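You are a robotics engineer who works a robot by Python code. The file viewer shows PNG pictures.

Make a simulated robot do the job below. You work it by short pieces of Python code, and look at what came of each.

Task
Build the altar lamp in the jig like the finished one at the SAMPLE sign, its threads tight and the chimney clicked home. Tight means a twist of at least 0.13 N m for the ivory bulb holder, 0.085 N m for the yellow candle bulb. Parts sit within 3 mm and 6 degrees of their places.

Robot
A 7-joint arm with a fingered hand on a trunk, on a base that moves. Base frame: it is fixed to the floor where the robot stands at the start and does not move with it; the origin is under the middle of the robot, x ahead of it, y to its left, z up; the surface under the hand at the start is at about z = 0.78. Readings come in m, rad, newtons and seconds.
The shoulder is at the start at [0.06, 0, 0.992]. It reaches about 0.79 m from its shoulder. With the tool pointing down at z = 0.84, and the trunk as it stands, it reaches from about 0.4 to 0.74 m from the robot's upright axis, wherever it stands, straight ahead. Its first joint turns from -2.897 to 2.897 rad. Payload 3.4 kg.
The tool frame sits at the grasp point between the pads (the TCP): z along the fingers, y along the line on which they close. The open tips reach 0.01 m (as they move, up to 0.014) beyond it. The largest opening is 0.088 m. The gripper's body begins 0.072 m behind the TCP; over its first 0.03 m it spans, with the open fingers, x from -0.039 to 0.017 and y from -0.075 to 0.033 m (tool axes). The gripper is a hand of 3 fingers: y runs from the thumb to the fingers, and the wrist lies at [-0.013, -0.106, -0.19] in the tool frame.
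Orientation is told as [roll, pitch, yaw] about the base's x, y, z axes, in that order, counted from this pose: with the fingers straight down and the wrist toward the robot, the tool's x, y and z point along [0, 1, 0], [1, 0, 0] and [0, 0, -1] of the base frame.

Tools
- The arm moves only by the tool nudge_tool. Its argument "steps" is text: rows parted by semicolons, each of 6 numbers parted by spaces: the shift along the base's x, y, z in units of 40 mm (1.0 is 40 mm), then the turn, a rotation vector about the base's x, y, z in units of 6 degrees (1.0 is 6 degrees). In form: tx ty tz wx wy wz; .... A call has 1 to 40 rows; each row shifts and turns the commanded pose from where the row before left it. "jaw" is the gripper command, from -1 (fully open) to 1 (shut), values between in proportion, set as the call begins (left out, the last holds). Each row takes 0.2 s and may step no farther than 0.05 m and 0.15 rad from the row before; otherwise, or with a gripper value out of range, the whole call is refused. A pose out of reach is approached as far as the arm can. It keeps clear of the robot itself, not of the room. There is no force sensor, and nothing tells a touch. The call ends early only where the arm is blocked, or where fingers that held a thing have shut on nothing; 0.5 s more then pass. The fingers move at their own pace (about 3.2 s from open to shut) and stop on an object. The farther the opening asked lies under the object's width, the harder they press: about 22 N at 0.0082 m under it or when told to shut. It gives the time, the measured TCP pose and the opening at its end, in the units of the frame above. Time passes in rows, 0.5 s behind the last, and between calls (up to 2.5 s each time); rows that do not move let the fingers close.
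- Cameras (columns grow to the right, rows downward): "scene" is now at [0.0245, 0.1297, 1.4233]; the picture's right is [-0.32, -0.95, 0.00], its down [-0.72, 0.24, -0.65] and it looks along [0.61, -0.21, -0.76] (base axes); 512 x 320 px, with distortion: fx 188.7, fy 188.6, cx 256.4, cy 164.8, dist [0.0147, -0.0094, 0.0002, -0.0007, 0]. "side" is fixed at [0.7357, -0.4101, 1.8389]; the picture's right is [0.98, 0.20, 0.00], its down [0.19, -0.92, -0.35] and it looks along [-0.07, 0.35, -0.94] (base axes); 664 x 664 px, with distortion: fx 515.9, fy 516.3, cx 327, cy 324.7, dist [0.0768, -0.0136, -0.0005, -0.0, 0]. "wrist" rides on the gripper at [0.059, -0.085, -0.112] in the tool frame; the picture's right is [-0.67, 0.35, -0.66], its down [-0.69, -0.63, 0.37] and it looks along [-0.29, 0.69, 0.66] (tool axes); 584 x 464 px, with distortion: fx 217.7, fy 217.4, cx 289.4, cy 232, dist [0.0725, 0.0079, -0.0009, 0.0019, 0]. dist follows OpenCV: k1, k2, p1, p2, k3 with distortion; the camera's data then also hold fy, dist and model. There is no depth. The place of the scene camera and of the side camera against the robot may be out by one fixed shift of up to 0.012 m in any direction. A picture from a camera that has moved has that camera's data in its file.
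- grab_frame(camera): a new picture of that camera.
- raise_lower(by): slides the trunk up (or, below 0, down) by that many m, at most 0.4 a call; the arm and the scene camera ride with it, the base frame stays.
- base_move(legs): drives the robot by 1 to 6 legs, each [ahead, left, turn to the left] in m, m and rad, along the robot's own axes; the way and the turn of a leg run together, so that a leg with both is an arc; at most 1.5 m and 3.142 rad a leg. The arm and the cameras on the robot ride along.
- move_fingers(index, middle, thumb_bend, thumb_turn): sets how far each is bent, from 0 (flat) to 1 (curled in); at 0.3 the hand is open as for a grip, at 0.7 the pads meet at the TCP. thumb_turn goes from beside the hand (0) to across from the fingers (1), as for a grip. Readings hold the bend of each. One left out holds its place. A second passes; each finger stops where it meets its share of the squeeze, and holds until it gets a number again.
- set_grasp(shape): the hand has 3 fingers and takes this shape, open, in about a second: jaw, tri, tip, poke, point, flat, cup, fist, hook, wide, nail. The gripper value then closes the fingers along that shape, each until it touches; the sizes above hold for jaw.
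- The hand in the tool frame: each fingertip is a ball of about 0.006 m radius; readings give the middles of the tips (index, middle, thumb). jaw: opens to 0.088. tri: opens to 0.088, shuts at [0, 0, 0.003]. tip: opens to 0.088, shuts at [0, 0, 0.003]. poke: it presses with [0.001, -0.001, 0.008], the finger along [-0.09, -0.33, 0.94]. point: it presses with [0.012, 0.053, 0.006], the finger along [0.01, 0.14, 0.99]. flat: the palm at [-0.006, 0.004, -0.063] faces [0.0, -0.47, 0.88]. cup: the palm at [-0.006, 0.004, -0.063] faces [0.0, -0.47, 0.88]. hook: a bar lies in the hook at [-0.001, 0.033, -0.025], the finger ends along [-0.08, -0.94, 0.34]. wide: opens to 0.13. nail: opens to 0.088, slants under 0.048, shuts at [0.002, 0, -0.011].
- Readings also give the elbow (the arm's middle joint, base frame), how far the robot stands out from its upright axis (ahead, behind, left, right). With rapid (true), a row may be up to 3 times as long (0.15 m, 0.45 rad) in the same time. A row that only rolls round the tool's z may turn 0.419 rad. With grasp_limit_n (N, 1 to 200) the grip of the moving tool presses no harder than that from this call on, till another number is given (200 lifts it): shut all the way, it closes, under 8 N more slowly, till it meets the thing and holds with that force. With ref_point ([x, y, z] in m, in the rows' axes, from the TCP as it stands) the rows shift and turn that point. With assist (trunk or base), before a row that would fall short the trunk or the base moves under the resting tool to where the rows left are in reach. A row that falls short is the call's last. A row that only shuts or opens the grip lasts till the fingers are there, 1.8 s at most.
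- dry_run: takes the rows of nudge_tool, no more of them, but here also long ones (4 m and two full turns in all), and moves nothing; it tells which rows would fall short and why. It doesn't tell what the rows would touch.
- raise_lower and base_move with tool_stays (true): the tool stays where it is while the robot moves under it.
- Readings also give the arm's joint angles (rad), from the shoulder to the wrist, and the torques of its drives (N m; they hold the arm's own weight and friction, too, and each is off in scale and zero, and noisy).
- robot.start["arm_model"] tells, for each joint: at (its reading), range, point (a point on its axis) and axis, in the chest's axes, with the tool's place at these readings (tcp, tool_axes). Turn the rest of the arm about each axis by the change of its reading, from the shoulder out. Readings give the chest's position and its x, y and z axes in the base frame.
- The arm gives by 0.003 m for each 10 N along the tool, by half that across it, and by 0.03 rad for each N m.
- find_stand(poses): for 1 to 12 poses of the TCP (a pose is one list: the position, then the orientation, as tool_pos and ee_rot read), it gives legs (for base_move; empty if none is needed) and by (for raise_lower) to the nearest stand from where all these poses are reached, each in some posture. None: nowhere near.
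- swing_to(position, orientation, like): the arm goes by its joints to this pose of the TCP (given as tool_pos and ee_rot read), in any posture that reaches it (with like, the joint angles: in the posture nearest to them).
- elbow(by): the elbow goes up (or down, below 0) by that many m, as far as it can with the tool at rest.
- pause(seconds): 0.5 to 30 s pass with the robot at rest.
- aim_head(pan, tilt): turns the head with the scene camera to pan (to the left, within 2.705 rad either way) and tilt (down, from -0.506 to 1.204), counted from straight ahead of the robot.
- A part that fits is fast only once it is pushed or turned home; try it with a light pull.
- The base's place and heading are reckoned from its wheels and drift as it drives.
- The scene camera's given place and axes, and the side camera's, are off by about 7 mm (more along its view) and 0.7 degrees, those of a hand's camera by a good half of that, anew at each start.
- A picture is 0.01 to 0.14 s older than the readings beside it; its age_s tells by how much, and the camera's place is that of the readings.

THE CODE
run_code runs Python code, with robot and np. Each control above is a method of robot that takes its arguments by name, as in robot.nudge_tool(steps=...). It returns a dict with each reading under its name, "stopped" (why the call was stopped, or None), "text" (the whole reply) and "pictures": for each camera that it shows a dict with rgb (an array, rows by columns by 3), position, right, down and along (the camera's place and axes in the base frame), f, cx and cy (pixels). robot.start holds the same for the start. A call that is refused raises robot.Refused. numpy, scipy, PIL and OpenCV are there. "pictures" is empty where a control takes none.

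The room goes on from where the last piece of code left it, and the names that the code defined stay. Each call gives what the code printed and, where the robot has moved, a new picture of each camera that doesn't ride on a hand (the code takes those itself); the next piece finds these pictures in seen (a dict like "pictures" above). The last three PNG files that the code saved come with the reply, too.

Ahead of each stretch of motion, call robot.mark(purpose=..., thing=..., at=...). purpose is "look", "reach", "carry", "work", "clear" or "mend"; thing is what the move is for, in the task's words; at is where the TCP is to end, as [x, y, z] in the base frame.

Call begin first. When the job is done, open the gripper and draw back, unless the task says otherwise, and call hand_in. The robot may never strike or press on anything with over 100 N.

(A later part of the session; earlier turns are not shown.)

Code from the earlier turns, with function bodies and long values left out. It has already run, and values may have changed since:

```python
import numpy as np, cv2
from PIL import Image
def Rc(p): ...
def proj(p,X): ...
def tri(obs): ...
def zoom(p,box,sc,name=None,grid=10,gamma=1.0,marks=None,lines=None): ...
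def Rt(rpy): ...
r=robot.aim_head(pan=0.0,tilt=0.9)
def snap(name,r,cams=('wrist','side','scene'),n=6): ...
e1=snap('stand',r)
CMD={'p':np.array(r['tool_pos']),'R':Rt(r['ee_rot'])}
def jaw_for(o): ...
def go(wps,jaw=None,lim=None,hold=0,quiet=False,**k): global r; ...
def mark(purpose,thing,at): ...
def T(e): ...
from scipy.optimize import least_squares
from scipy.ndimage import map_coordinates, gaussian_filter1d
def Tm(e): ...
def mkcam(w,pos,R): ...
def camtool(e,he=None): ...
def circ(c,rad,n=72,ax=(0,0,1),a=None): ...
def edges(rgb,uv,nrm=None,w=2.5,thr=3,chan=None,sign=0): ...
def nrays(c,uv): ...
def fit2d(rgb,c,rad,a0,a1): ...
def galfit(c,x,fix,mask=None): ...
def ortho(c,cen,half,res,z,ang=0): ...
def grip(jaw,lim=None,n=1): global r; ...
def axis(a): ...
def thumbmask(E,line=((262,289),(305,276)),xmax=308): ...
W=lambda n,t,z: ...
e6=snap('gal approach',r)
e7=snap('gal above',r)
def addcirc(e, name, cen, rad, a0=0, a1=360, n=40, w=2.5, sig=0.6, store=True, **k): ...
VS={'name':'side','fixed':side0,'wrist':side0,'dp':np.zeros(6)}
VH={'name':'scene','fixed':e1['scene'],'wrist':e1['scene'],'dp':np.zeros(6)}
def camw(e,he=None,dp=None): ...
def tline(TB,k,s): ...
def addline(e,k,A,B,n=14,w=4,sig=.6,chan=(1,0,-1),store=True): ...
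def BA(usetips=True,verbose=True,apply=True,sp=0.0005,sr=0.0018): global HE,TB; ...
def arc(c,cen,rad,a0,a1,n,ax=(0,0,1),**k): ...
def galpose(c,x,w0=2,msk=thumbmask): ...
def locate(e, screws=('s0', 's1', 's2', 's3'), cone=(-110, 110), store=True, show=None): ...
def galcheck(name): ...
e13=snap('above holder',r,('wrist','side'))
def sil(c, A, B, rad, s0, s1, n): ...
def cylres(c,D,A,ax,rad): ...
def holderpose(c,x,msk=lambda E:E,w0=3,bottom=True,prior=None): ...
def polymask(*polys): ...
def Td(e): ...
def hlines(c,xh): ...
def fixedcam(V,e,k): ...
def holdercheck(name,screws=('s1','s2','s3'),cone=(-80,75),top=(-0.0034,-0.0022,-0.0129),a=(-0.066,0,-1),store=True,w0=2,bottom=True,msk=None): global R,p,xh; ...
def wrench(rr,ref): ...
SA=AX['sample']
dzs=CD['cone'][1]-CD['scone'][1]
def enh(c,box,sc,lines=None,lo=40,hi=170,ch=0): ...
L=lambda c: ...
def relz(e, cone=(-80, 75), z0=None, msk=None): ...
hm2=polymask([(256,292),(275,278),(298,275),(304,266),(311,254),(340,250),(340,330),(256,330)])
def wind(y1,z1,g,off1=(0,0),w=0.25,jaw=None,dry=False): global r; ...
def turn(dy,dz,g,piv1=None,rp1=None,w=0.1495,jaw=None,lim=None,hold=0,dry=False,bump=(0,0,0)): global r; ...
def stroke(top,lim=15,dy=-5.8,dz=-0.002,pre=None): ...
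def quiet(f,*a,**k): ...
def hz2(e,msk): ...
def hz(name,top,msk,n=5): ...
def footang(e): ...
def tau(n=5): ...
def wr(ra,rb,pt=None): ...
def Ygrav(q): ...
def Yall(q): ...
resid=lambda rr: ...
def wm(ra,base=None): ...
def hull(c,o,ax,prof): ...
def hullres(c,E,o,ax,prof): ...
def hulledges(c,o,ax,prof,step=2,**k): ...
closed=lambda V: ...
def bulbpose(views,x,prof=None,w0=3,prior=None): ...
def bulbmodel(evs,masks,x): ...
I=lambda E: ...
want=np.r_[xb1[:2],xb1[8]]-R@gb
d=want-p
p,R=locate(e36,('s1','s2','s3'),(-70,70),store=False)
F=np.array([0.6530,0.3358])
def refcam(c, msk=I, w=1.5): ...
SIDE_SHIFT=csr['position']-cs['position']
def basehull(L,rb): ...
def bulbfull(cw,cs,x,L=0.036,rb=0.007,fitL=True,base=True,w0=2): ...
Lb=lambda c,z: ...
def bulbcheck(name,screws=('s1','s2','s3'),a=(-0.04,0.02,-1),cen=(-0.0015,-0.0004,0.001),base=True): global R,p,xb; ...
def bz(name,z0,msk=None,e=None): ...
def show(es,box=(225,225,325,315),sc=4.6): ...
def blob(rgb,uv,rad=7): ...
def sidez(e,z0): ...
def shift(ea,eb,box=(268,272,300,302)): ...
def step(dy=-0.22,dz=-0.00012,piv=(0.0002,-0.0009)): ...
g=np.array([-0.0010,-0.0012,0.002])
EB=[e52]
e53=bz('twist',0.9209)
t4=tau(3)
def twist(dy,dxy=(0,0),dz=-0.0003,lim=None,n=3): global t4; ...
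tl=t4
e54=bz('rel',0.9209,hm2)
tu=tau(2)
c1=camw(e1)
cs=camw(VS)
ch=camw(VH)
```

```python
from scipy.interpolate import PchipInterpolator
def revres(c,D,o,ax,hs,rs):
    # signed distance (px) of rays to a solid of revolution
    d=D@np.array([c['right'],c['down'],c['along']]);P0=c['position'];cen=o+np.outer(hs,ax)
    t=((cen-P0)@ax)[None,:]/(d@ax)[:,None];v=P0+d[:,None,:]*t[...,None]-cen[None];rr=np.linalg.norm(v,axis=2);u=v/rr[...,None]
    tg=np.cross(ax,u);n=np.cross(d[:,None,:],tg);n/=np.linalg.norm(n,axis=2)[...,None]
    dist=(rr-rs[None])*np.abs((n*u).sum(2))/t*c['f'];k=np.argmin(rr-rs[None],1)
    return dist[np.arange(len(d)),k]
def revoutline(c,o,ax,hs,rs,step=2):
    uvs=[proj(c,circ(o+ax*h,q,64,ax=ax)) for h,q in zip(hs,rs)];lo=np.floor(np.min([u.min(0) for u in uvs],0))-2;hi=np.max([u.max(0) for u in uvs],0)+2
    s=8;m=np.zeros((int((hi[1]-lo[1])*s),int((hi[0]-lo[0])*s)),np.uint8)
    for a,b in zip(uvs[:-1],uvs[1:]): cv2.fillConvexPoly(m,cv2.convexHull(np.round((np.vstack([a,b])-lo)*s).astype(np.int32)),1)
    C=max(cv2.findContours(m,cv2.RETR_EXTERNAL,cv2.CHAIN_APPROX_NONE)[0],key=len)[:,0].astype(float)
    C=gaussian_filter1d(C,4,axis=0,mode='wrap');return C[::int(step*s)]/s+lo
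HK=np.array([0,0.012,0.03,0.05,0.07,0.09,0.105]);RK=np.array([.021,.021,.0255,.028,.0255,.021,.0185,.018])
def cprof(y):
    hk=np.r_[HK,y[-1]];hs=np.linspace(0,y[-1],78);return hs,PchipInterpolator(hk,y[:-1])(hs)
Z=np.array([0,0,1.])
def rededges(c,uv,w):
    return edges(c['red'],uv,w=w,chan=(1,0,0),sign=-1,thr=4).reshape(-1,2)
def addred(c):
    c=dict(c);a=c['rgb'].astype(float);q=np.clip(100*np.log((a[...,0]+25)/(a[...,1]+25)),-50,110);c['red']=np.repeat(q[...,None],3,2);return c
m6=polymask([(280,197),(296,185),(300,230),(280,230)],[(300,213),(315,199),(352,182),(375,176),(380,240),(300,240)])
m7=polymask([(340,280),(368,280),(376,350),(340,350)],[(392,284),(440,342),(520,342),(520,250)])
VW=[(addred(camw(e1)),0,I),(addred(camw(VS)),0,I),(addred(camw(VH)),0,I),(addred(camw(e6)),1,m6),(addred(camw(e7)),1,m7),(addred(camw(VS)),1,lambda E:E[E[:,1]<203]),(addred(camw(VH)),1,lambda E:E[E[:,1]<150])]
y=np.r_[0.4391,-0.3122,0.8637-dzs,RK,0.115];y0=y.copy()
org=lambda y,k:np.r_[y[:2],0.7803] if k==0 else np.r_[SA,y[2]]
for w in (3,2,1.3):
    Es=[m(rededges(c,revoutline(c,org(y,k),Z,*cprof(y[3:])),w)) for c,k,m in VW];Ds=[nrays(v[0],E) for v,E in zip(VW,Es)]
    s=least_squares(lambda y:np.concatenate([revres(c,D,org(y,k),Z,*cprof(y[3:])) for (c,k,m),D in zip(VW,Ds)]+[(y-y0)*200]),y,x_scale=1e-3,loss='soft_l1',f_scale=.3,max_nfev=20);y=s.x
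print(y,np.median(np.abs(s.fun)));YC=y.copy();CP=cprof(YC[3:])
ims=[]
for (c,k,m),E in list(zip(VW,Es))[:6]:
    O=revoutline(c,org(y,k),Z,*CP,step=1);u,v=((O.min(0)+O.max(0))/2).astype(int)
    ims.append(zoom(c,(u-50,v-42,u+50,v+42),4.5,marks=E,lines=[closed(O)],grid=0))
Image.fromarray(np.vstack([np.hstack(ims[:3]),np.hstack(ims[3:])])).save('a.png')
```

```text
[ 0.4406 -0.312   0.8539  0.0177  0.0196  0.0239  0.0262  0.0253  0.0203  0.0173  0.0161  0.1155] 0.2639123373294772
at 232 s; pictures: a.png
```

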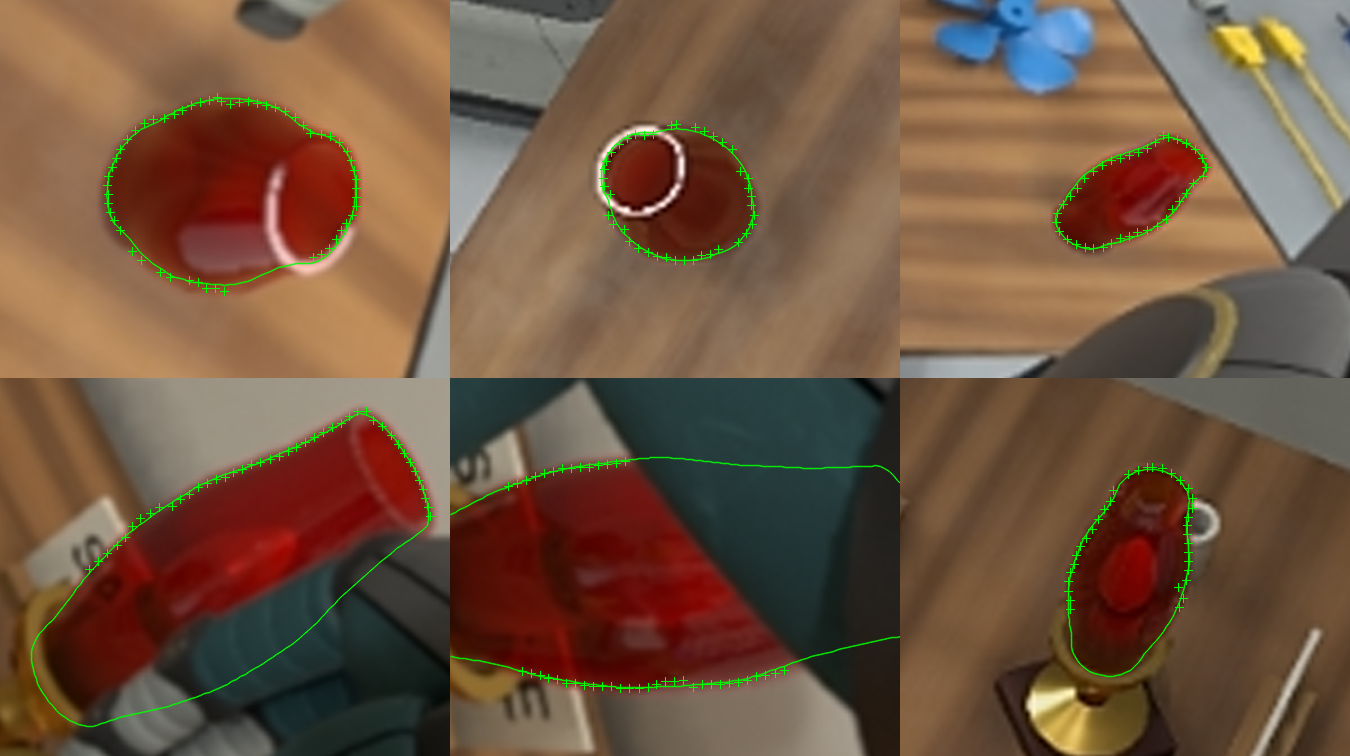

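```python
Cx=np.array([0.4395,-0.3121]);YCH=-1.2
mark('reach','red chimney',np.r_[Cx,0.88])
wps=[(CMD['p']+[0,0,0.075],-1.3),([0.68,0.10,1.01],-1.25),([0.58,-0.17,1.0],-1.2),(np.r_[Cx,0.975],YCH),(np.r_[Cx,0.922],YCH)]
go(wps,jaw=jaw_for(0.062),blend=0.035,vmax=0.045)
e55=snap('above chimney',r)
c=camw(e55)
zoom(c,(190,205,340,335),7,'a.png',gamma=.8,lines=[closed(revoutline(c,np.r_[Cx,0.7803],Z,*CP,step=1))])
zoom(c,(0,0,584,464),1.5,'b.png',grid=0)
cs=fixedcam(VS,e55,'side');ch=fixedcam(VH,e55,'scene')
Image.fromarray(np.hstack([zoom(cs,(325,130,455,250),6,gamma=.8),zoom(ch,(190,125,245,215),8,gamma=.8)])).save('c.png')
```

```text
{'time_s': 237.0, 'stopped': None, 'tool_pos': [0.4378, -0.3133, 0.9209], 'ee_rot': [0.001, 0.003, -1.199], 'opening': 0.0623}
  tips [[0.0058, 0.0381, 0.004], [-0.0092, 0.0368, 0.0031], [-0.0003, -0.0379, 0.003]] bend [0.42, 0.42, 0.42, 0.99]
  q [0.017, 0.22, -1.096, 2.025, 0.639, 0.435, -0.606] tau [0.24, -5.16, -0.37, -4.32, 0.24, -0.42, 0.03] chest [0.2364, 0.1272, 0.992]
  cmd [ 0.4395 -0.3121  0.922 ] [ 0.   0.  -1.2] err mm [-1.7 -1.2 -1.1]
at 237 s; pictures: scene, side, a.png, b.png, c.png
```

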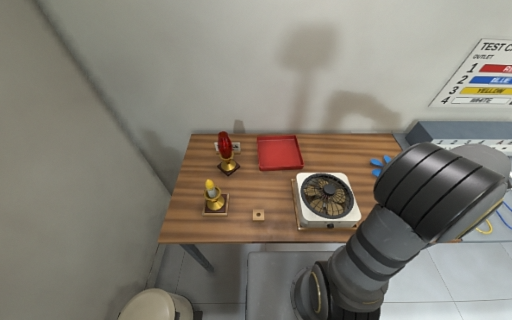

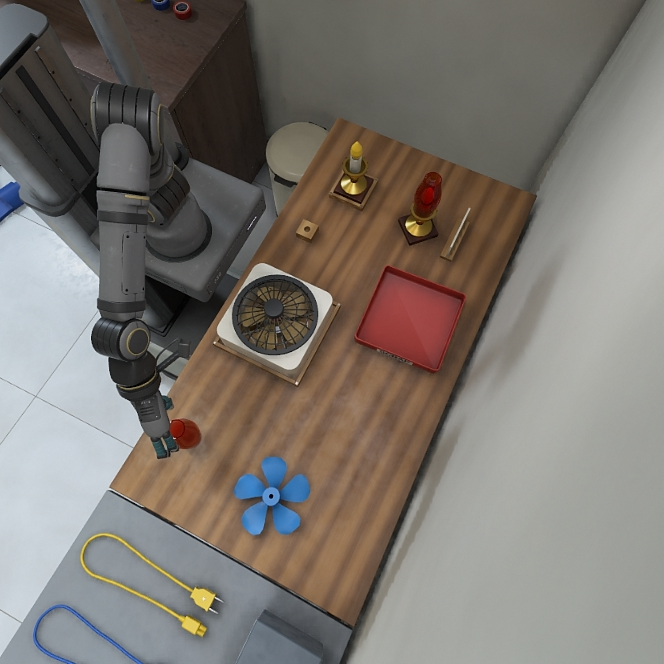

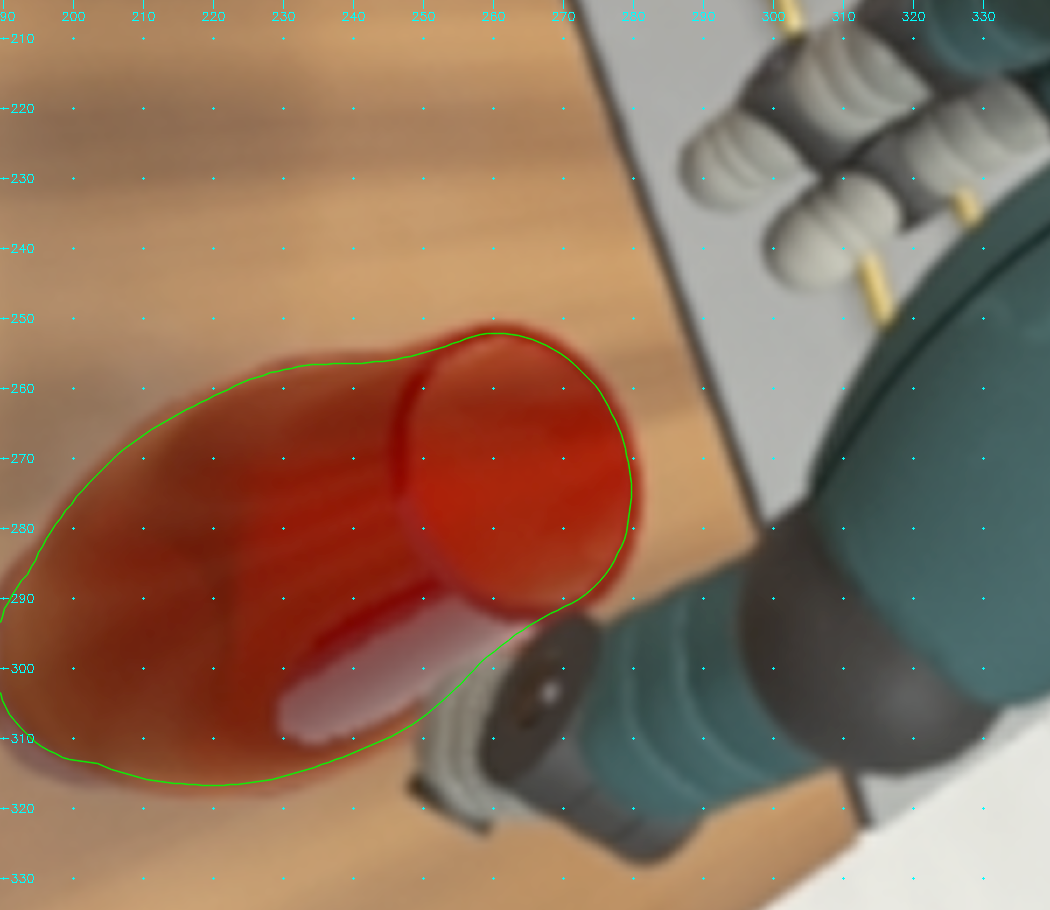

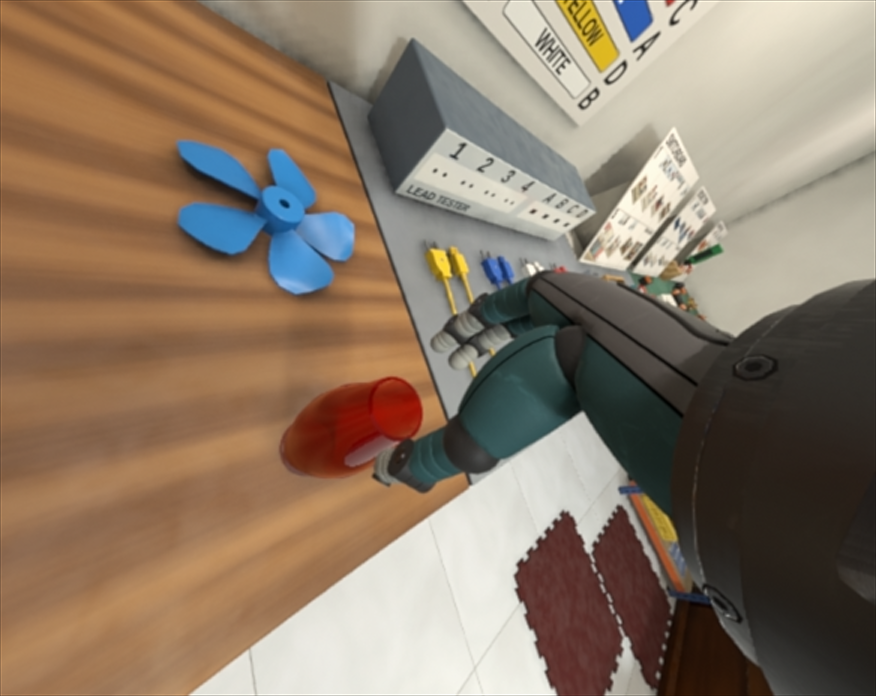

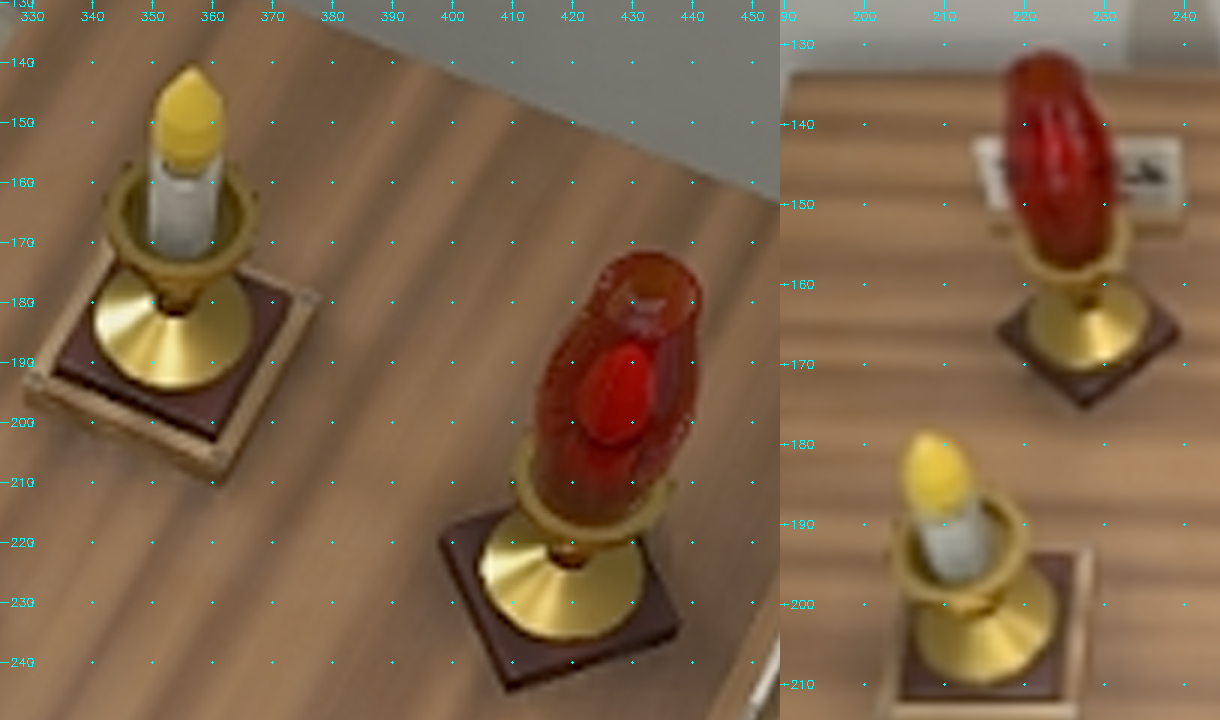

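```python
def rededges(c,uv,w): return edges(c['rgb'],uv,w=w,chan=(-.3,1,0),sign=-1,thr=3).reshape(-1,2)
m55=polymask([(247,322),(248,302),(262,292),(276,290),(300,280),(340,250),(340,340)])
VW=[(camw(e55),0,m55),(camw(e1),0,polymask([(246,394),(262,384),(270,390),(260,405)])),(camw(VS),0,lambda E:E[E[:,0]>178]),(camw(e6),1,m6),(camw(e7),1,m7),(camw(e13),1,lambda E:E[(E[:,0]>414)&(E[:,0]<458)&(E[:,1]>390)]),(camw(VS),1,lambda E:E[E[:,1]<203]),(camw(VH),1,lambda E:E[E[:,1]<150]),(camw(VH),0,I)]
y=YC+np.r_[0,0,0,[0.001]*8,0];y[3]=0.0205;y=np.r_[y,np.zeros(3*len(VW))];y0=y.copy();n=12
def sc(i,y):
    d=dict(VW[i][0]);d['position']=d['position']+y[n+3*i:n+3*i+3];return d
for w in (3,2,1.3):
    Es=[m(rededges(c,revoutline(sc(i,y),org(y,k),Z,*cprof(y[3:n])),w)) for i,(c,k,m) in enumerate(VW)];Ds=[nrays(v[0],E) for v,E in zip(VW,Es)]
    s=least_squares(lambda y:np.concatenate([revres(sc(i,y),D,org(y,VW[i][1]),Z,*cprof(y[3:n])) for i,D in enumerate(Ds)]+[(y-y0)[:n]*100,y[n:]/0.0007*.5]),y,x_scale=1e-3,loss='soft_l1',f_scale=.3,max_nfev=12);y=s.x
print(y[:n],y[n:].reshape(-1,3)*1e3,np.median(np.abs(s.fun)));YC=y[:n].copy();CP=cprof(YC[3:])
ims=[]
for i in range(6):
    c=sc(i,y);O=revoutline(c,org(y,VW[i][1]),Z,*CP,step=1);u,v=Es[i].mean(0).astype(int)
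    ims.append(zoom(c,(u-56,v-47,u+56,v+47),4,marks=Es[i],lines=[closed(O)],grid=0))
Image.fromarray(np.vstack([np.hstack(ims[:3]),np.hstack(ims[3:])])).save('b.png')
p,R=Tm(e55);p=p+y[n:n+3]
gc=np.array([-0.0015,-0.0012,0.003])
want=np.r_[YC[:2],0.7803+YC[-1]-0.018]-R@gc;d=want-p;print(want,d)
assert np.linalg.norm(d[:2])<0.007
go([(CMD['p']+[d[0],d[1],-0.012],YCH),(CMD['p']+d,YCH)],vmax=0.018,blend=0.006)
e56=snap('at chimney',r,('wrist','side'))
def chimpose(views,x,w0=3,prior=None):
    for it,w in enumerate((w0,2,1.3)):
        Es=[m(rededges(c,revoutline(c,x[:3],axis(x[3:]),*CP,step=st),w)) for c,m,st in views];Ds=[nrays(v[0],E) for v,E in zip(views,Es)]
        s=least_squares(lambda x:np.concatenate([revres(v[0],D,x[:3],axis(x[3:]),*CP) for v,D in zip(views,Ds)]+[prior(x) if prior else []]),x,x_scale=[1e-3]*3+[.01]*2,loss='soft_l1',f_scale=.3,max_nfev=25);x=s.x
    print('chimney bottom',x,'top',x[:3]+axis(x[3:])*CP[0][-1],'res',np.median(np.abs(s.fun)).round(2),[len(E) for E in Es]);return x,Es
cm=polymask([(247,322),(248,300),(262,290),(276,287),(298,278),(304,266),(311,252),(325,235),(345,220),(400,220),(400,340)],[(285,235),(288,215),(330,200),(330,235),(305,240)])
c=camw(e56);xc,Es=chimpose([(c,cm,2)],np.r_[YC[:2],0.7803,0,0],prior=lambda x:np.r_[(x[2]-0.7803)/0.0007,x[3:]/0.002])
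p,R=Tm(e56);print('top in tool',R.T@(xc[:3]+Z*CP[0][-1]-p))
zoom(c,(190,205,340,335),7,'a.png',gamma=.8,marks=Es[0])
```

```text
Traceback (most recent call last):
  File "code87", line 9, in <module>
    Es=[m(rededges(c,revoutline(sc(i,y),org(y,k),Z,*cprof(y[3:n])),w)) for i,(c,k,m) in enumerate(VW)];Ds=[nrays(v[0],E) for v,E in zip(VW,Es)]
                                                                                                           ~~~~~^^^^^^^^
  File "code11", line 44, in nrays
    n=cv2.undistortPointsIter(np.array(uv,float).reshape(-1,1,2),K(c),np.array(c['dist']),None,None,(3,50,1e-10))[:,0]
      ~~~~~~~~~~~~~~~~~~~~~~~^^^^^^^^^^^^^^^^^^^^^^^^^^^^^^^^^^^^^^^^^^^^^^^^^^^^^^^^^^^^^^^^^^^^^^^^^^^^^^^^^^^^
cv2.error: OpenCV(4.12.0) /io/opencv/modules/calib3d/src/undistort.dispatch.cpp:347: error: (-215:Assertion failed) CV_IS_MAT(_src) && CV_IS_MAT(_dst) && (_src->rows == 1 || _src->cols == 1) && (_dst->rows == 1 || _dst->cols == 1) && _src->cols + _src->rows - 1 == _dst->rows + _dst->cols - 1 && (CV_MAT_TYPE(_src->type) == CV_32FC2 || CV_MAT_TYPE(_src->type) == CV_64FC2) && (CV_MAT_TYPE(_dst->type) == CV_32FC2 || CV_MAT_TYPE(_dst->type) == CV_64FC2) in function 'cvUndistortPointsInternal'
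at 237 s; pictures: none, as the robot has not moved
```

```python
def rededges(c,uv,w): return edges(c['rgb'],uv,w=w,chan=(-.3,1,0),sign=1,thr=3).reshape(-1,2)
y=y0.copy();n=12
for w in (3,2,1.3):
    Es=[m(rededges(c,revoutline(sc(i,y),org(y,k),Z,*cprof(y[3:n])),w)) for i,(c,k,m) in enumerate(VW)];Ds=[nrays(v[0],E) for v,E in zip(VW,Es)]
    s=least_squares(lambda y:np.concatenate([revres(sc(i,y),D,org(y,VW[i][1]),Z,*cprof(y[3:n])) for i,D in enumerate(Ds)]+[(y-y0)[:n]*100,y[n:]/0.0007*.5]),y,x_scale=1e-3,loss='soft_l1',f_scale=.3,max_nfev=12);y=s.x
print(y[:n],y[n:].reshape(-1,3)*1e3,np.median(np.abs(s.fun)));YC=y[:n].copy();CP=cprof(YC[3:])
ims=[]
for i in range(6):
    c=sc(i,y);O=revoutline(c,org(y,VW[i][1]),Z,*CP,step=1);u,v=Es[i].mean(0).astype(int)
    ims.append(zoom(c,(u-56,v-47,u+56,v+47),4,marks=Es[i],lines=[closed(O)],grid=0))
Image.fromarray(np.vstack([np.hstack(ims[:3]),np.hstack(ims[3:])])).save('b.png')
p,R=Tm(e55);p=p+y[n:n+3]
gc=np.array([-0.0015,-0.0012,0.003])
want=np.r_[YC[:2],0.7803+YC[-1]-0.018]-R@gc;d=want-p;print(want,d)
```

```text
[ 0.4399 -0.3115  0.8533  0.0197  0.0218  0.0243  0.0272  0.0262  0.0219  0.0185  0.0172  0.1161] [[ 0.2969 -1.2274 -1.9853]
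 [ 0.0688  0.755  -0.3855]
 [-0.2539 -0.1914  0.0126]
 [ 0.037   0.2605 -0.1494]
 [-0.7642  0.0324  0.2361]
 [-0.5286  0.0388 -0.1794]
 [-0.1324  0.2101  0.1657]
 [-0.0463 -0.282  -0.0017]
 [-0.0786  0.2185 -0.141 ]] 0.14497834956187566
[ 0.4417 -0.3121  0.8814] [ 0.0031  0.0016 -0.0377]
at 237 s; pictures: b.png
```

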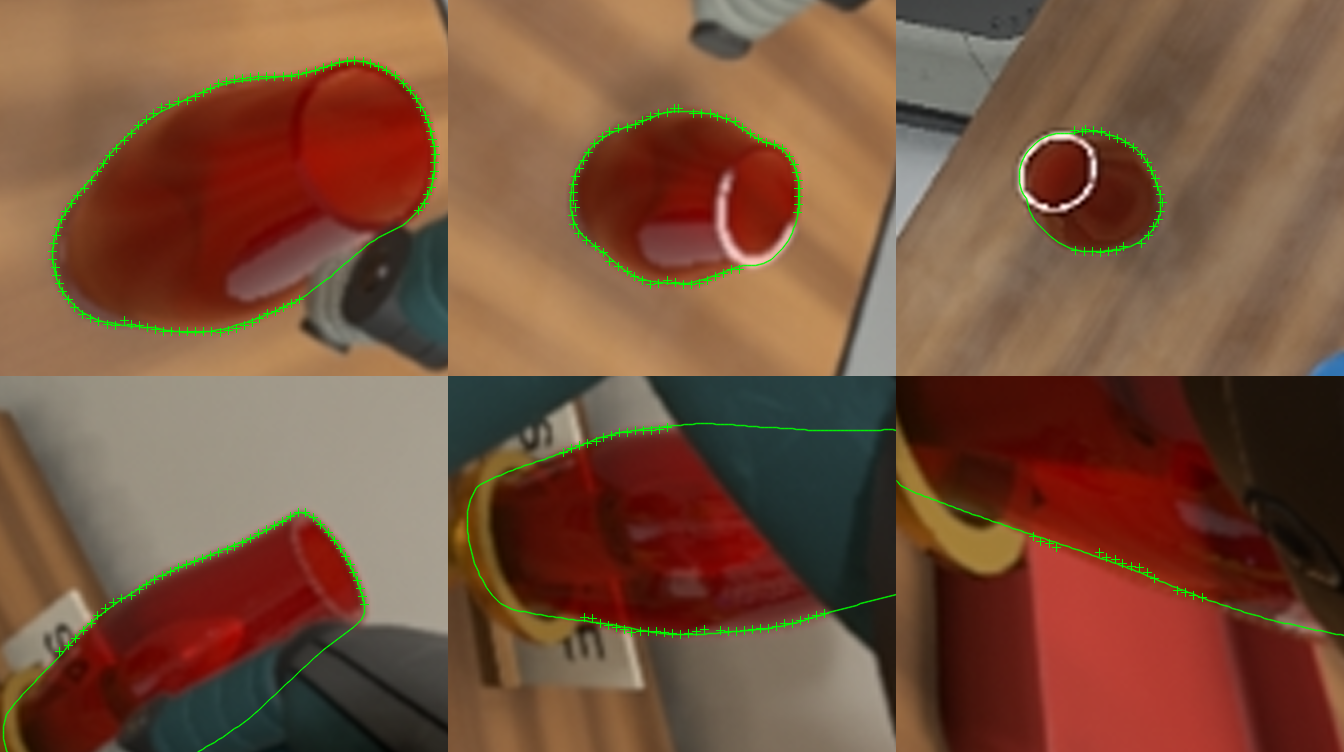

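```python
d=np.array([0.003,0.001,-0.0385])
go([(CMD['p']+[d[0],d[1],-0.012],YCH),(CMD['p']+d,YCH)],vmax=0.018,blend=0.006)
e56=snap('at chimney',r,('wrist','side'))
def chimpose(views,x,w0=3,prior=None):
    for it,w in enumerate((w0,2,1.3)):
        Es=[m(rededges(c,revoutline(c,x[:3],axis(x[3:]),*CP,step=st),w)) for c,m,st in views];Ds=[nrays(v[0],E) for v,E in zip(views,Es)]
        s=least_squares(lambda x:np.concatenate([revres(v[0],D,x[:3],axis(x[3:]),*CP) for v,D in zip(views,Ds)]+[prior(x) if prior else []]),x,x_scale=[1e-3]*3+[.01]*2,loss='soft_l1',f_scale=.3,max_nfev=25);x=s.x
    print('chimney bottom',x,'top',x[:3]+axis(x[3:])*CP[0][-1],'res',np.median(np.abs(s.fun)).round(2),[len(E) for E in Es]);return x,Es
cm=polymask([(247,322),(248,300),(262,290),(276,287),(298,278),(304,266),(311,252),(325,235),(345,220),(400,220),(400,340)],[(285,235),(288,215),(330,200),(330,235),(305,240)])
c=camw(e56);xc,Es=chimpose([(c,cm,2)],np.r_[YC[:2],0.7803,0,0],prior=lambda x:np.r_[(x[2]-0.7803)/0.0007,x[3:]/0.002])
p,R=Tm(e56);print('top in tool',R.T@(xc[:3]+Z*CP[0][-1]-p))
zoom(c,(190,205,340,335),7,'a.png',gamma=.8,marks=Es[0])
```

```text
{'time_s': 239.0, 'stopped': None, 'tool_pos': [0.4416, -0.3126, 0.8826], 'ee_rot': [0.002, 0.003, -1.199], 'opening': 0.0623}
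  tips [[0.0058, 0.0381, 0.004], [-0.0092, 0.0368, 0.0031], [-0.0003, -0.0379, 0.003]] bend [0.42, 0.42, 0.42, 0.99]
  q [0.194, 0.279, -0.902, 2.073, 0.857, 0.342, -0.803] tau [-0.44, -6.2, -0.82, -3.99, 0.07, -0.37, 0.05] chest [0.2364, 0.1271, 0.992]
  cmd [ 0.4425 -0.3111  0.8835] [ 0.   0.  -1.2] err mm [-0.9 -1.5 -0.9]
chimney bottom [ 0.4393 -0.3117  0.7812  0.0001 -0.0001] top [ 0.4393 -0.3117  0.8972] res 0.26 [87]
top in tool [-0.0017 -0.0015 -0.0149]
at 239 s; pictures: scene, side, a.png
```

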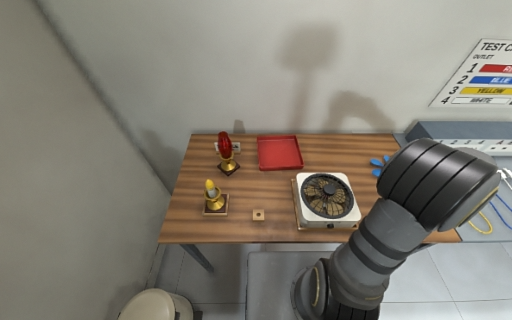

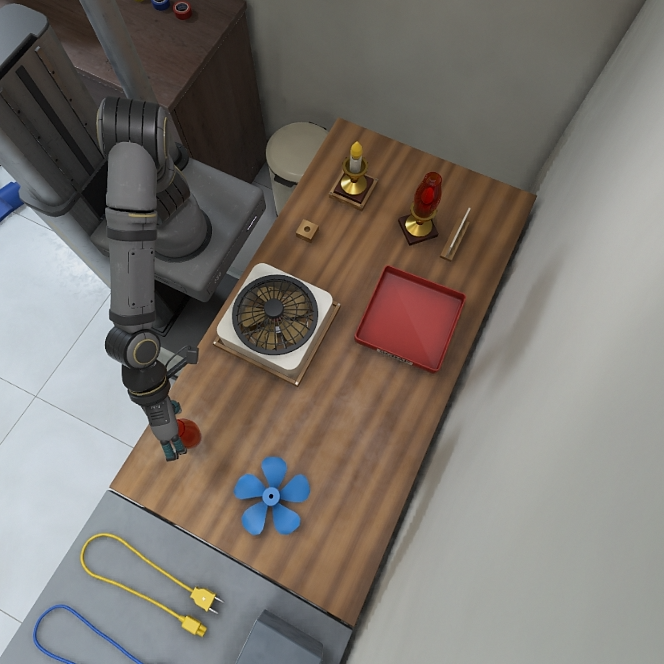

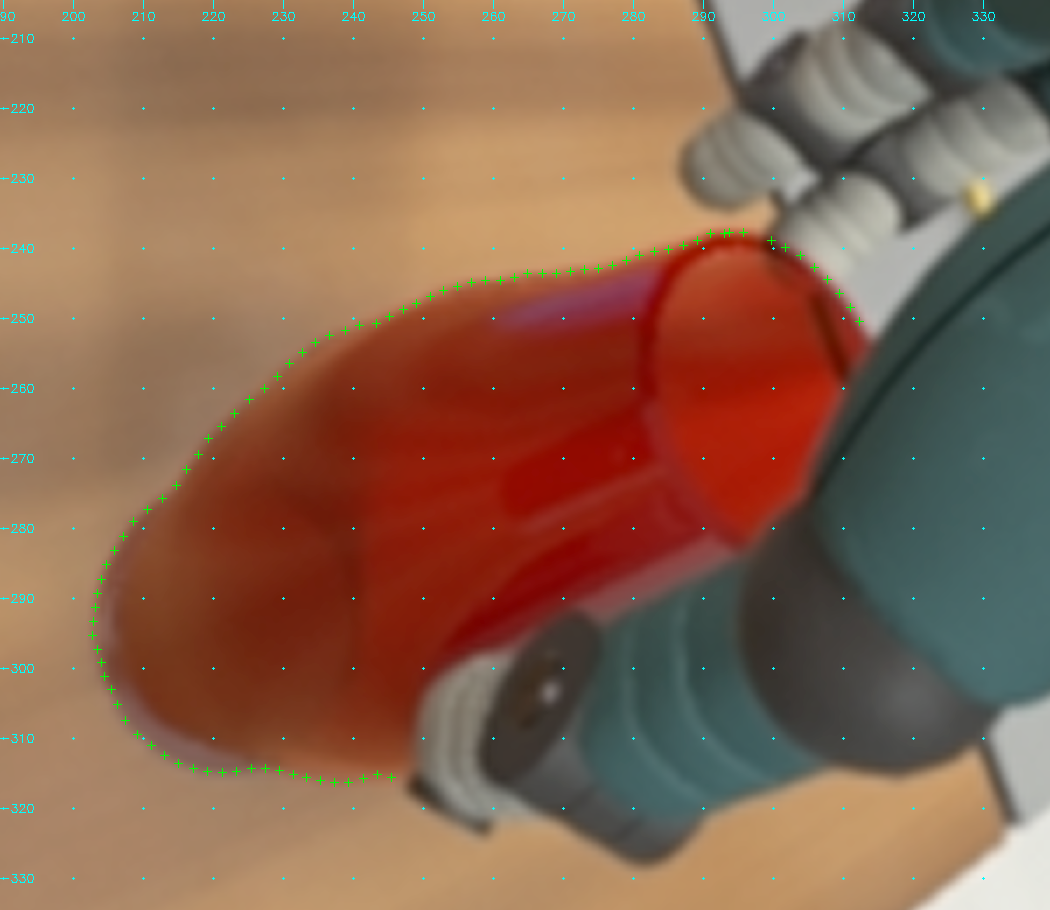

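```python
VW.append((camw(e56),0,cm))
old=PchipInterpolator(np.r_[HK,YC[-1]],YC[3:-1])
HK=np.array([0,0.012,0.024,0.036,0.05,0.065,0.08,0.092,0.104]);n=3+len(HK)+2
y=np.r_[YC[:3],old(HK),YC[-2:],np.zeros(3*len(VW))];y[3:5]=0.021;y0=y.copy()
for w in (2,1.3):
    Es=[m(rededges(c,revoutline(sc(i,y),org(y,k),Z,*cprof(y[3:n])),w)) for i,(c,k,m) in enumerate(VW)];Ds=[nrays(v[0],E) for v,E in zip(VW,Es)]
    s=least_squares(lambda y:np.concatenate([revres(sc(i,y),D,org(y,VW[i][1]),Z,*cprof(y[3:n])) for i,D in enumerate(Ds)]+[(y-y0)[:n]*200,y[n:]/0.0007*.7]),y,x_scale=1e-3,loss='soft_l1',f_scale=.3,max_nfev=12);y=s.x
print(y[:n],y[n:].reshape(-1,3)[[0,-1]]*1e3,np.median(np.abs(s.fun)));YC=y[:n].copy();CP=cprof(YC[3:])
grip(1,12)
e57=snap('grip chimney',r,('wrist','side'))
cm=polymask([(255,312),(256,290),(264,281),(276,277),(298,274),(304,266),(311,252),(325,235),(345,220),(400,220),(400,340),(262,340)],[(277,247),(282,225),(330,200),(330,235),(312,252),(295,243)])
def chimtool(e,top=(-0.0017,-0.0015,-0.015),a=(0,0,-1),w0=4):
    ct=camtool(e);Fl=np.diag([1,-1,-1.]);ct=mkcam(ct,Fl@ct['position'],Fl@Rc(ct));a=Fl@np.array(a);a/=np.linalg.norm(a)
    x,Es=quiet(chimpose,[(ct,cm,2)],np.r_[Fl@np.array(top)-a*CP[0][-1],a[:2]/a[2]],w0=w0)
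    a=Fl@axis(x[3:]);b=Fl@x[:3];print('in tool: bottom',b,'top',b+a*CP[0][-1],'axis',a,len(Es[0]));return b,a,Es[0]
chimtool(e56)
b,a,E=chimtool(e57)
zoom(e57['wrist'],(190,205,340,335),7,'a.png',gamma=.8,marks=E)
```

```text
[ 0.4397 -0.3119  0.8537  0.0203  0.0205  0.0238  0.0257  0.0274  0.0265  0.0247  0.0211  0.0187  0.0172  0.1155] [[ 0.1994 -0.9771 -1.8538]
 [ 0.4978  0.1999 -1.2014]] 0.14494261937949923
{'time_s': 241.4, 'stopped': None, 'tool_pos': [0.4416, -0.3124, 0.8828], 'ee_rot': [0.001, 0.003, -1.199], 'opening': 0.0308}
  tips [[0.0051, 0.0188, 0.0023], [-0.0089, 0.0205, 0.0035], [-0.0001, -0.0251, 0.002]] bend [0.58, 0.57, 0.55, 1.0]
  q [0.194, 0.279, -0.904, 2.073, 0.855, 0.342, -0.801] tau [0.05, -5.87, -0.61, -3.73, 0.13, -0.24, 0.04] chest [0.2365, 0.1272, 0.992]
  cmd [ 0.4425 -0.3111  0.8835] [ 0.   0.  -1.2] err mm [-0.9 -1.3 -0.7]
in tool: bottom [-0.0017 -0.0018  0.0984] top [-0.0018 -0.0024 -0.0171] axis [-0.0004 -0.0051 -1.    ] 69
in tool: bottom [-0.0017 -0.0021  0.1001] top [-0.0026 -0.0035 -0.0154] axis [-0.0079 -0.0128 -0.9999] 75
at 241 s; pictures: scene, side, a.png
```

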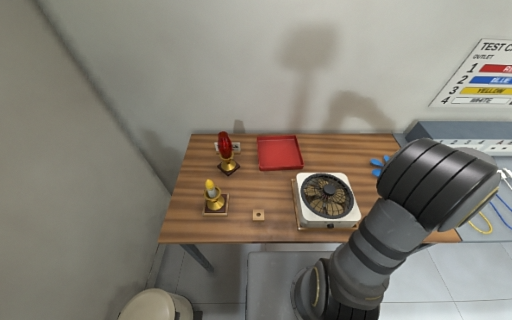

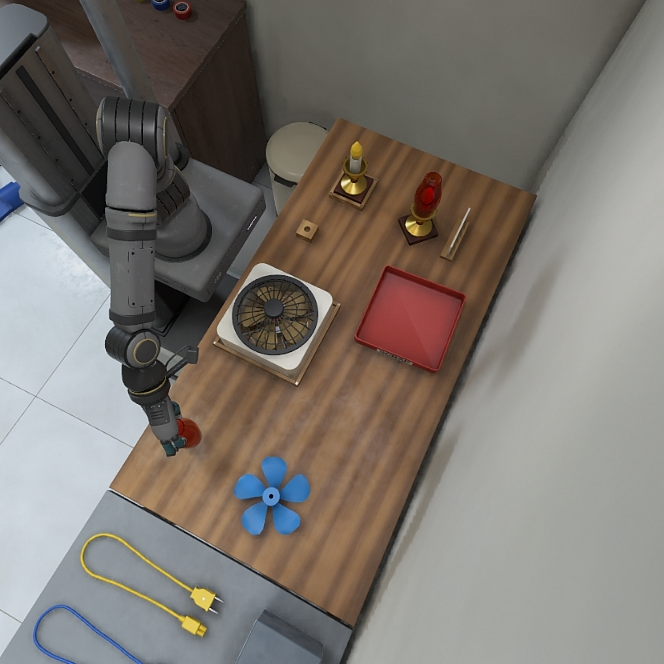

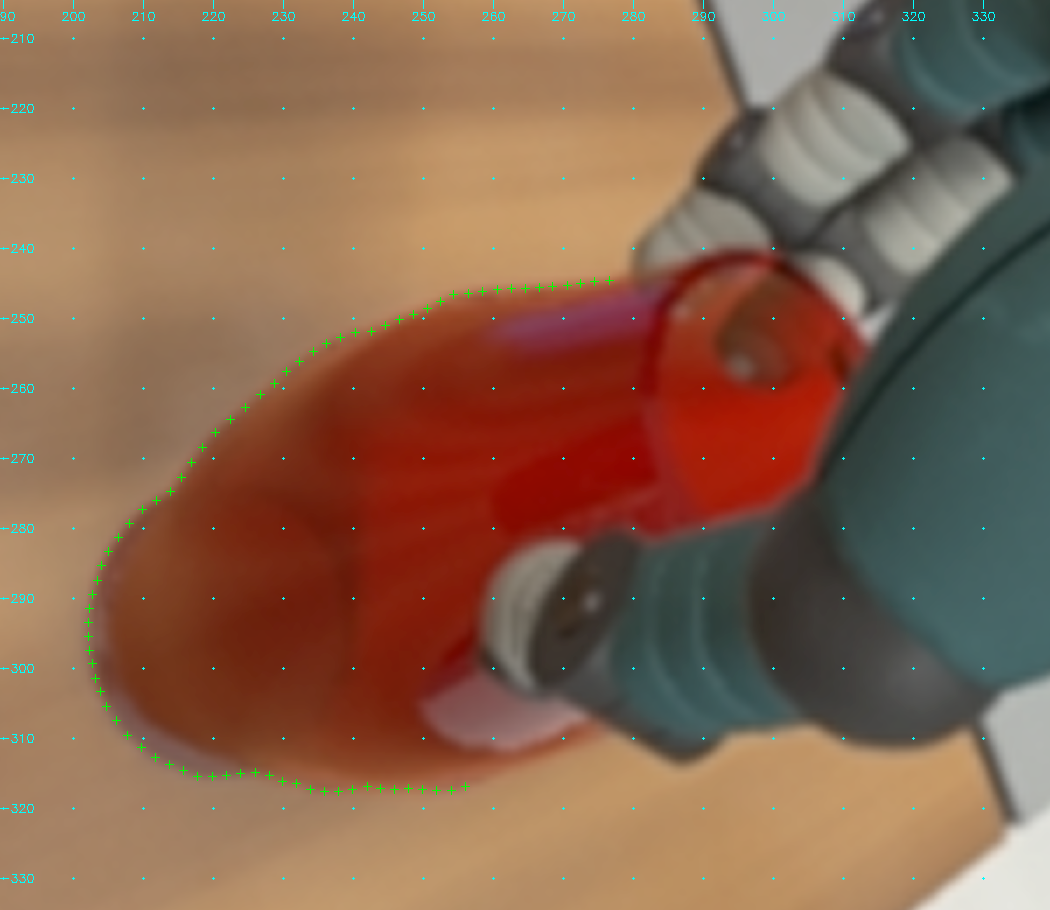

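```python
mark('carry','red chimney',np.r_[F,0.968])
go([(CMD['p']+[0.003,0.003,0.06],YCH)],vmax=0.02)
e58=snap('chimney lifted',r,('wrist',))
b,a,E=chimtool(e58,top=(-0.0026,-0.0035,-0.0154));wm(r)
zoom(e58['wrist'],(190,205,340,335),7,'a.png',gamma=.8,marks=E)
```

```text
{'time_s': 243.0, 'stopped': None, 'tool_pos': [0.4454, -0.3064, 0.9425], 'ee_rot': [0.002, 0.003, -1.201], 'opening': 0.0308}
  tips [[0.0051, 0.0188, 0.0023], [-0.0091, 0.0195, 0.0032], [-0.0001, -0.0251, 0.002]] bend [0.58, 0.57, 0.55, 1.0]
  q [-0.127, 0.157, -1.206, 2.005, 0.452, 0.469, -0.428] tau [-0.6, -3.86, -0.44, -5.06, 0.1, -0.34, 0.07] chest [0.2364, 0.1272, 0.992]
  cmd [ 0.4455 -0.3081  0.9435] [ 0.   0.  -1.2] err mm [-0.1  1.7 -1. ]
in tool: bottom [-0.0013 -0.0019  0.0997] top [-0.0027 -0.0043 -0.0159] axis [-0.0119 -0.0207 -0.9997] 74
  wrench (tool axes) [ 0.13 -1.16 -1.68  0.01 -0.02  0.01] sd [0.33 0.82 0.99 0.06 0.04 0.04] chi 2.8
at 243 s; pictures: scene, side, a.png
```

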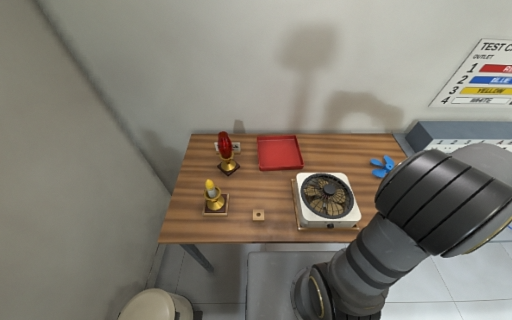

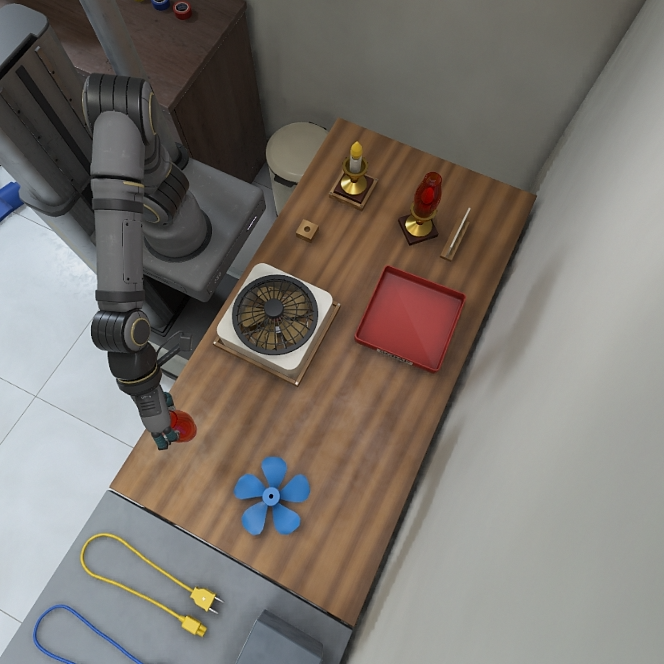

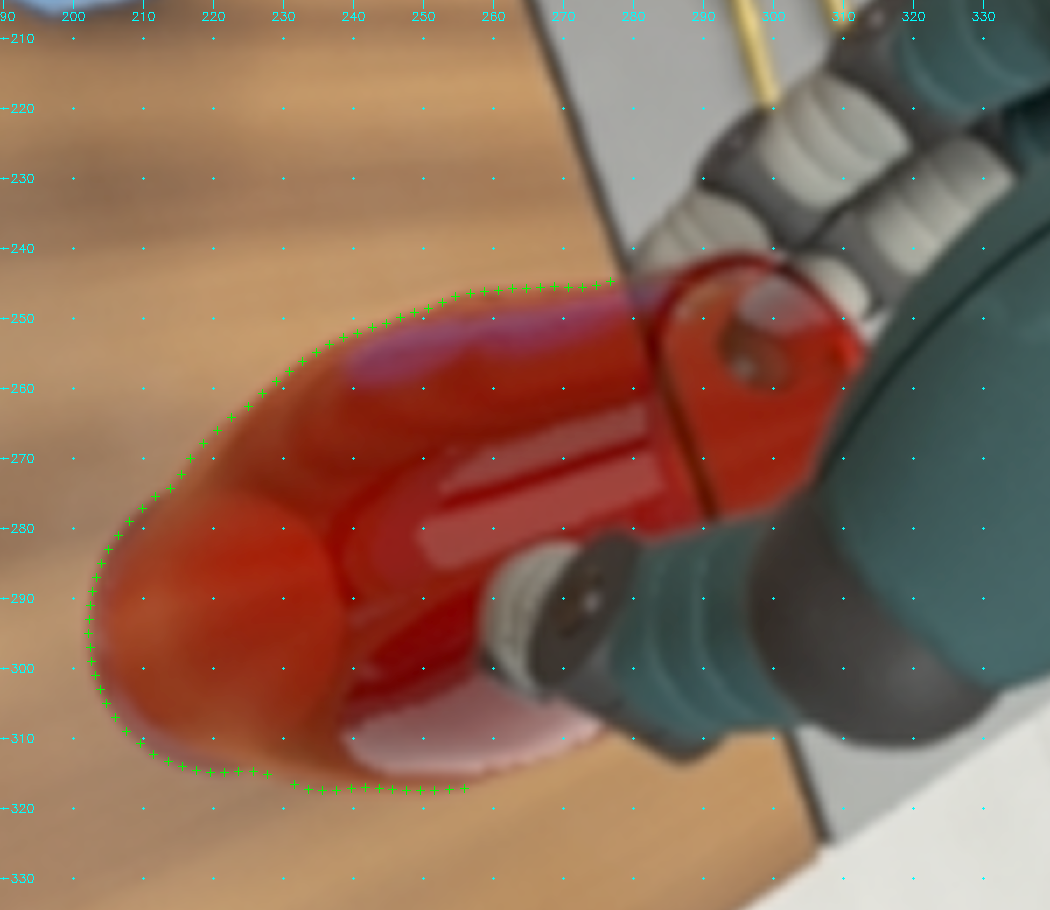

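```python
YF=0.1
tp=np.r_[F,0.964]-Rt([0,0,YF])@b
wps=[([0.475,-0.28,1.03],-1.1),([0.63,-0.13,1.06],-0.65),([0.70,0.10,1.078],-0.2),(tp+[0,0,0.014],YF-0.01),(tp,YF)]
go(wps,blend=0.08,vmax=0.035,wmax=0.1)
e59=snap('chimney above',r)
b,a,E=chimtool(e59,top=(-0.0026,-0.004,-0.0154),a=a,w0=5);wm(r)
p,R=locate(e59,('s0','s2','s3'),(-60,60),store=False)
cs=fixedcam(VS,e59,'side');cs['position']=cs['position']+SIDE_SHIFT;c=camw(e59)
aw=R@a
sm=lambda E:E[(E[:,1]>proj(cs,p+[0,0,-0.02])[0,1])]
xc,Es=chimpose([(c,cm,2),(cs,sm,1)],np.r_[p+R@b,aw[:2]/aw[2]],w0=2)
print('tcp',p,(p-CMD['p'])*1e3,'in tool',R.T@(xc[:3]-p),R.T@axis(xc[3:]))
A=zoom(c,(160,215,330,345),5,gamma=.8,marks=Es[0]);Bm=zoom(cs,(325,75,395,205),5,gamma=.8,marks=Es[1])
Image.fromarray(np.hstack([A,Bm])).save('a.png')
```

```text
{'time_s': 249.2, 'stopped': None, 'tool_pos': [0.6556, 0.3383, 1.0625], 'ee_rot': [0.002, -0.001, 0.098], 'opening': 0.0311}
  tips [[0.0051, 0.0188, 0.0023], [-0.0091, 0.0195, 0.0032], [-0.0001, -0.0251, 0.002]] bend [0.58, 0.57, 0.55, 1.0]
  q [-0.857, -0.082, 0.068, 1.77, -0.408, 0.927, 0.73] tau [0.44, -6.25, 0.31, -4.93, -0.15, -0.38, 0.01] chest [0.2381, 0.1279, 0.9932]
  cmd [0.6547 0.3373 1.0637] [0.  0.  0.1] err mm [ 0.8585  0.9749 -1.1639]
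in tool: bottom [-0.0012 -0.0023  0.0982] top [-0.0033 -0.004  -0.0173] axis [-0.0184 -0.0147 -0.9997] 73
  wrench (tool axes) [-0.38 -0.24 -0.33  0.01  0.02 -0.05] sd [0.31 0.52 0.56 0.06 0.04 0.04] chi 2.4
s0 [-0.  0.]; s2 [0.2 0. ]; s3 [ 0.  -0.1]; 
locate dp [-0.12 -0.17 -0.1   0.01  0.12 -0.09] cost 2.1 n 28
chimney bottom [ 0.6536  0.3368  0.9614 -0.0078 -0.0208] top [0.6527 0.3344 1.0769] res 0.18 [71, 81]
tcp [0.6549 0.3383 1.0621] [ 0.1289  0.9446 -1.5847] in tool [-0.0017 -0.0015  0.1007] [-0.0164 -0.0085 -0.9998]
at 249 s; pictures: scene, side, a.png
```

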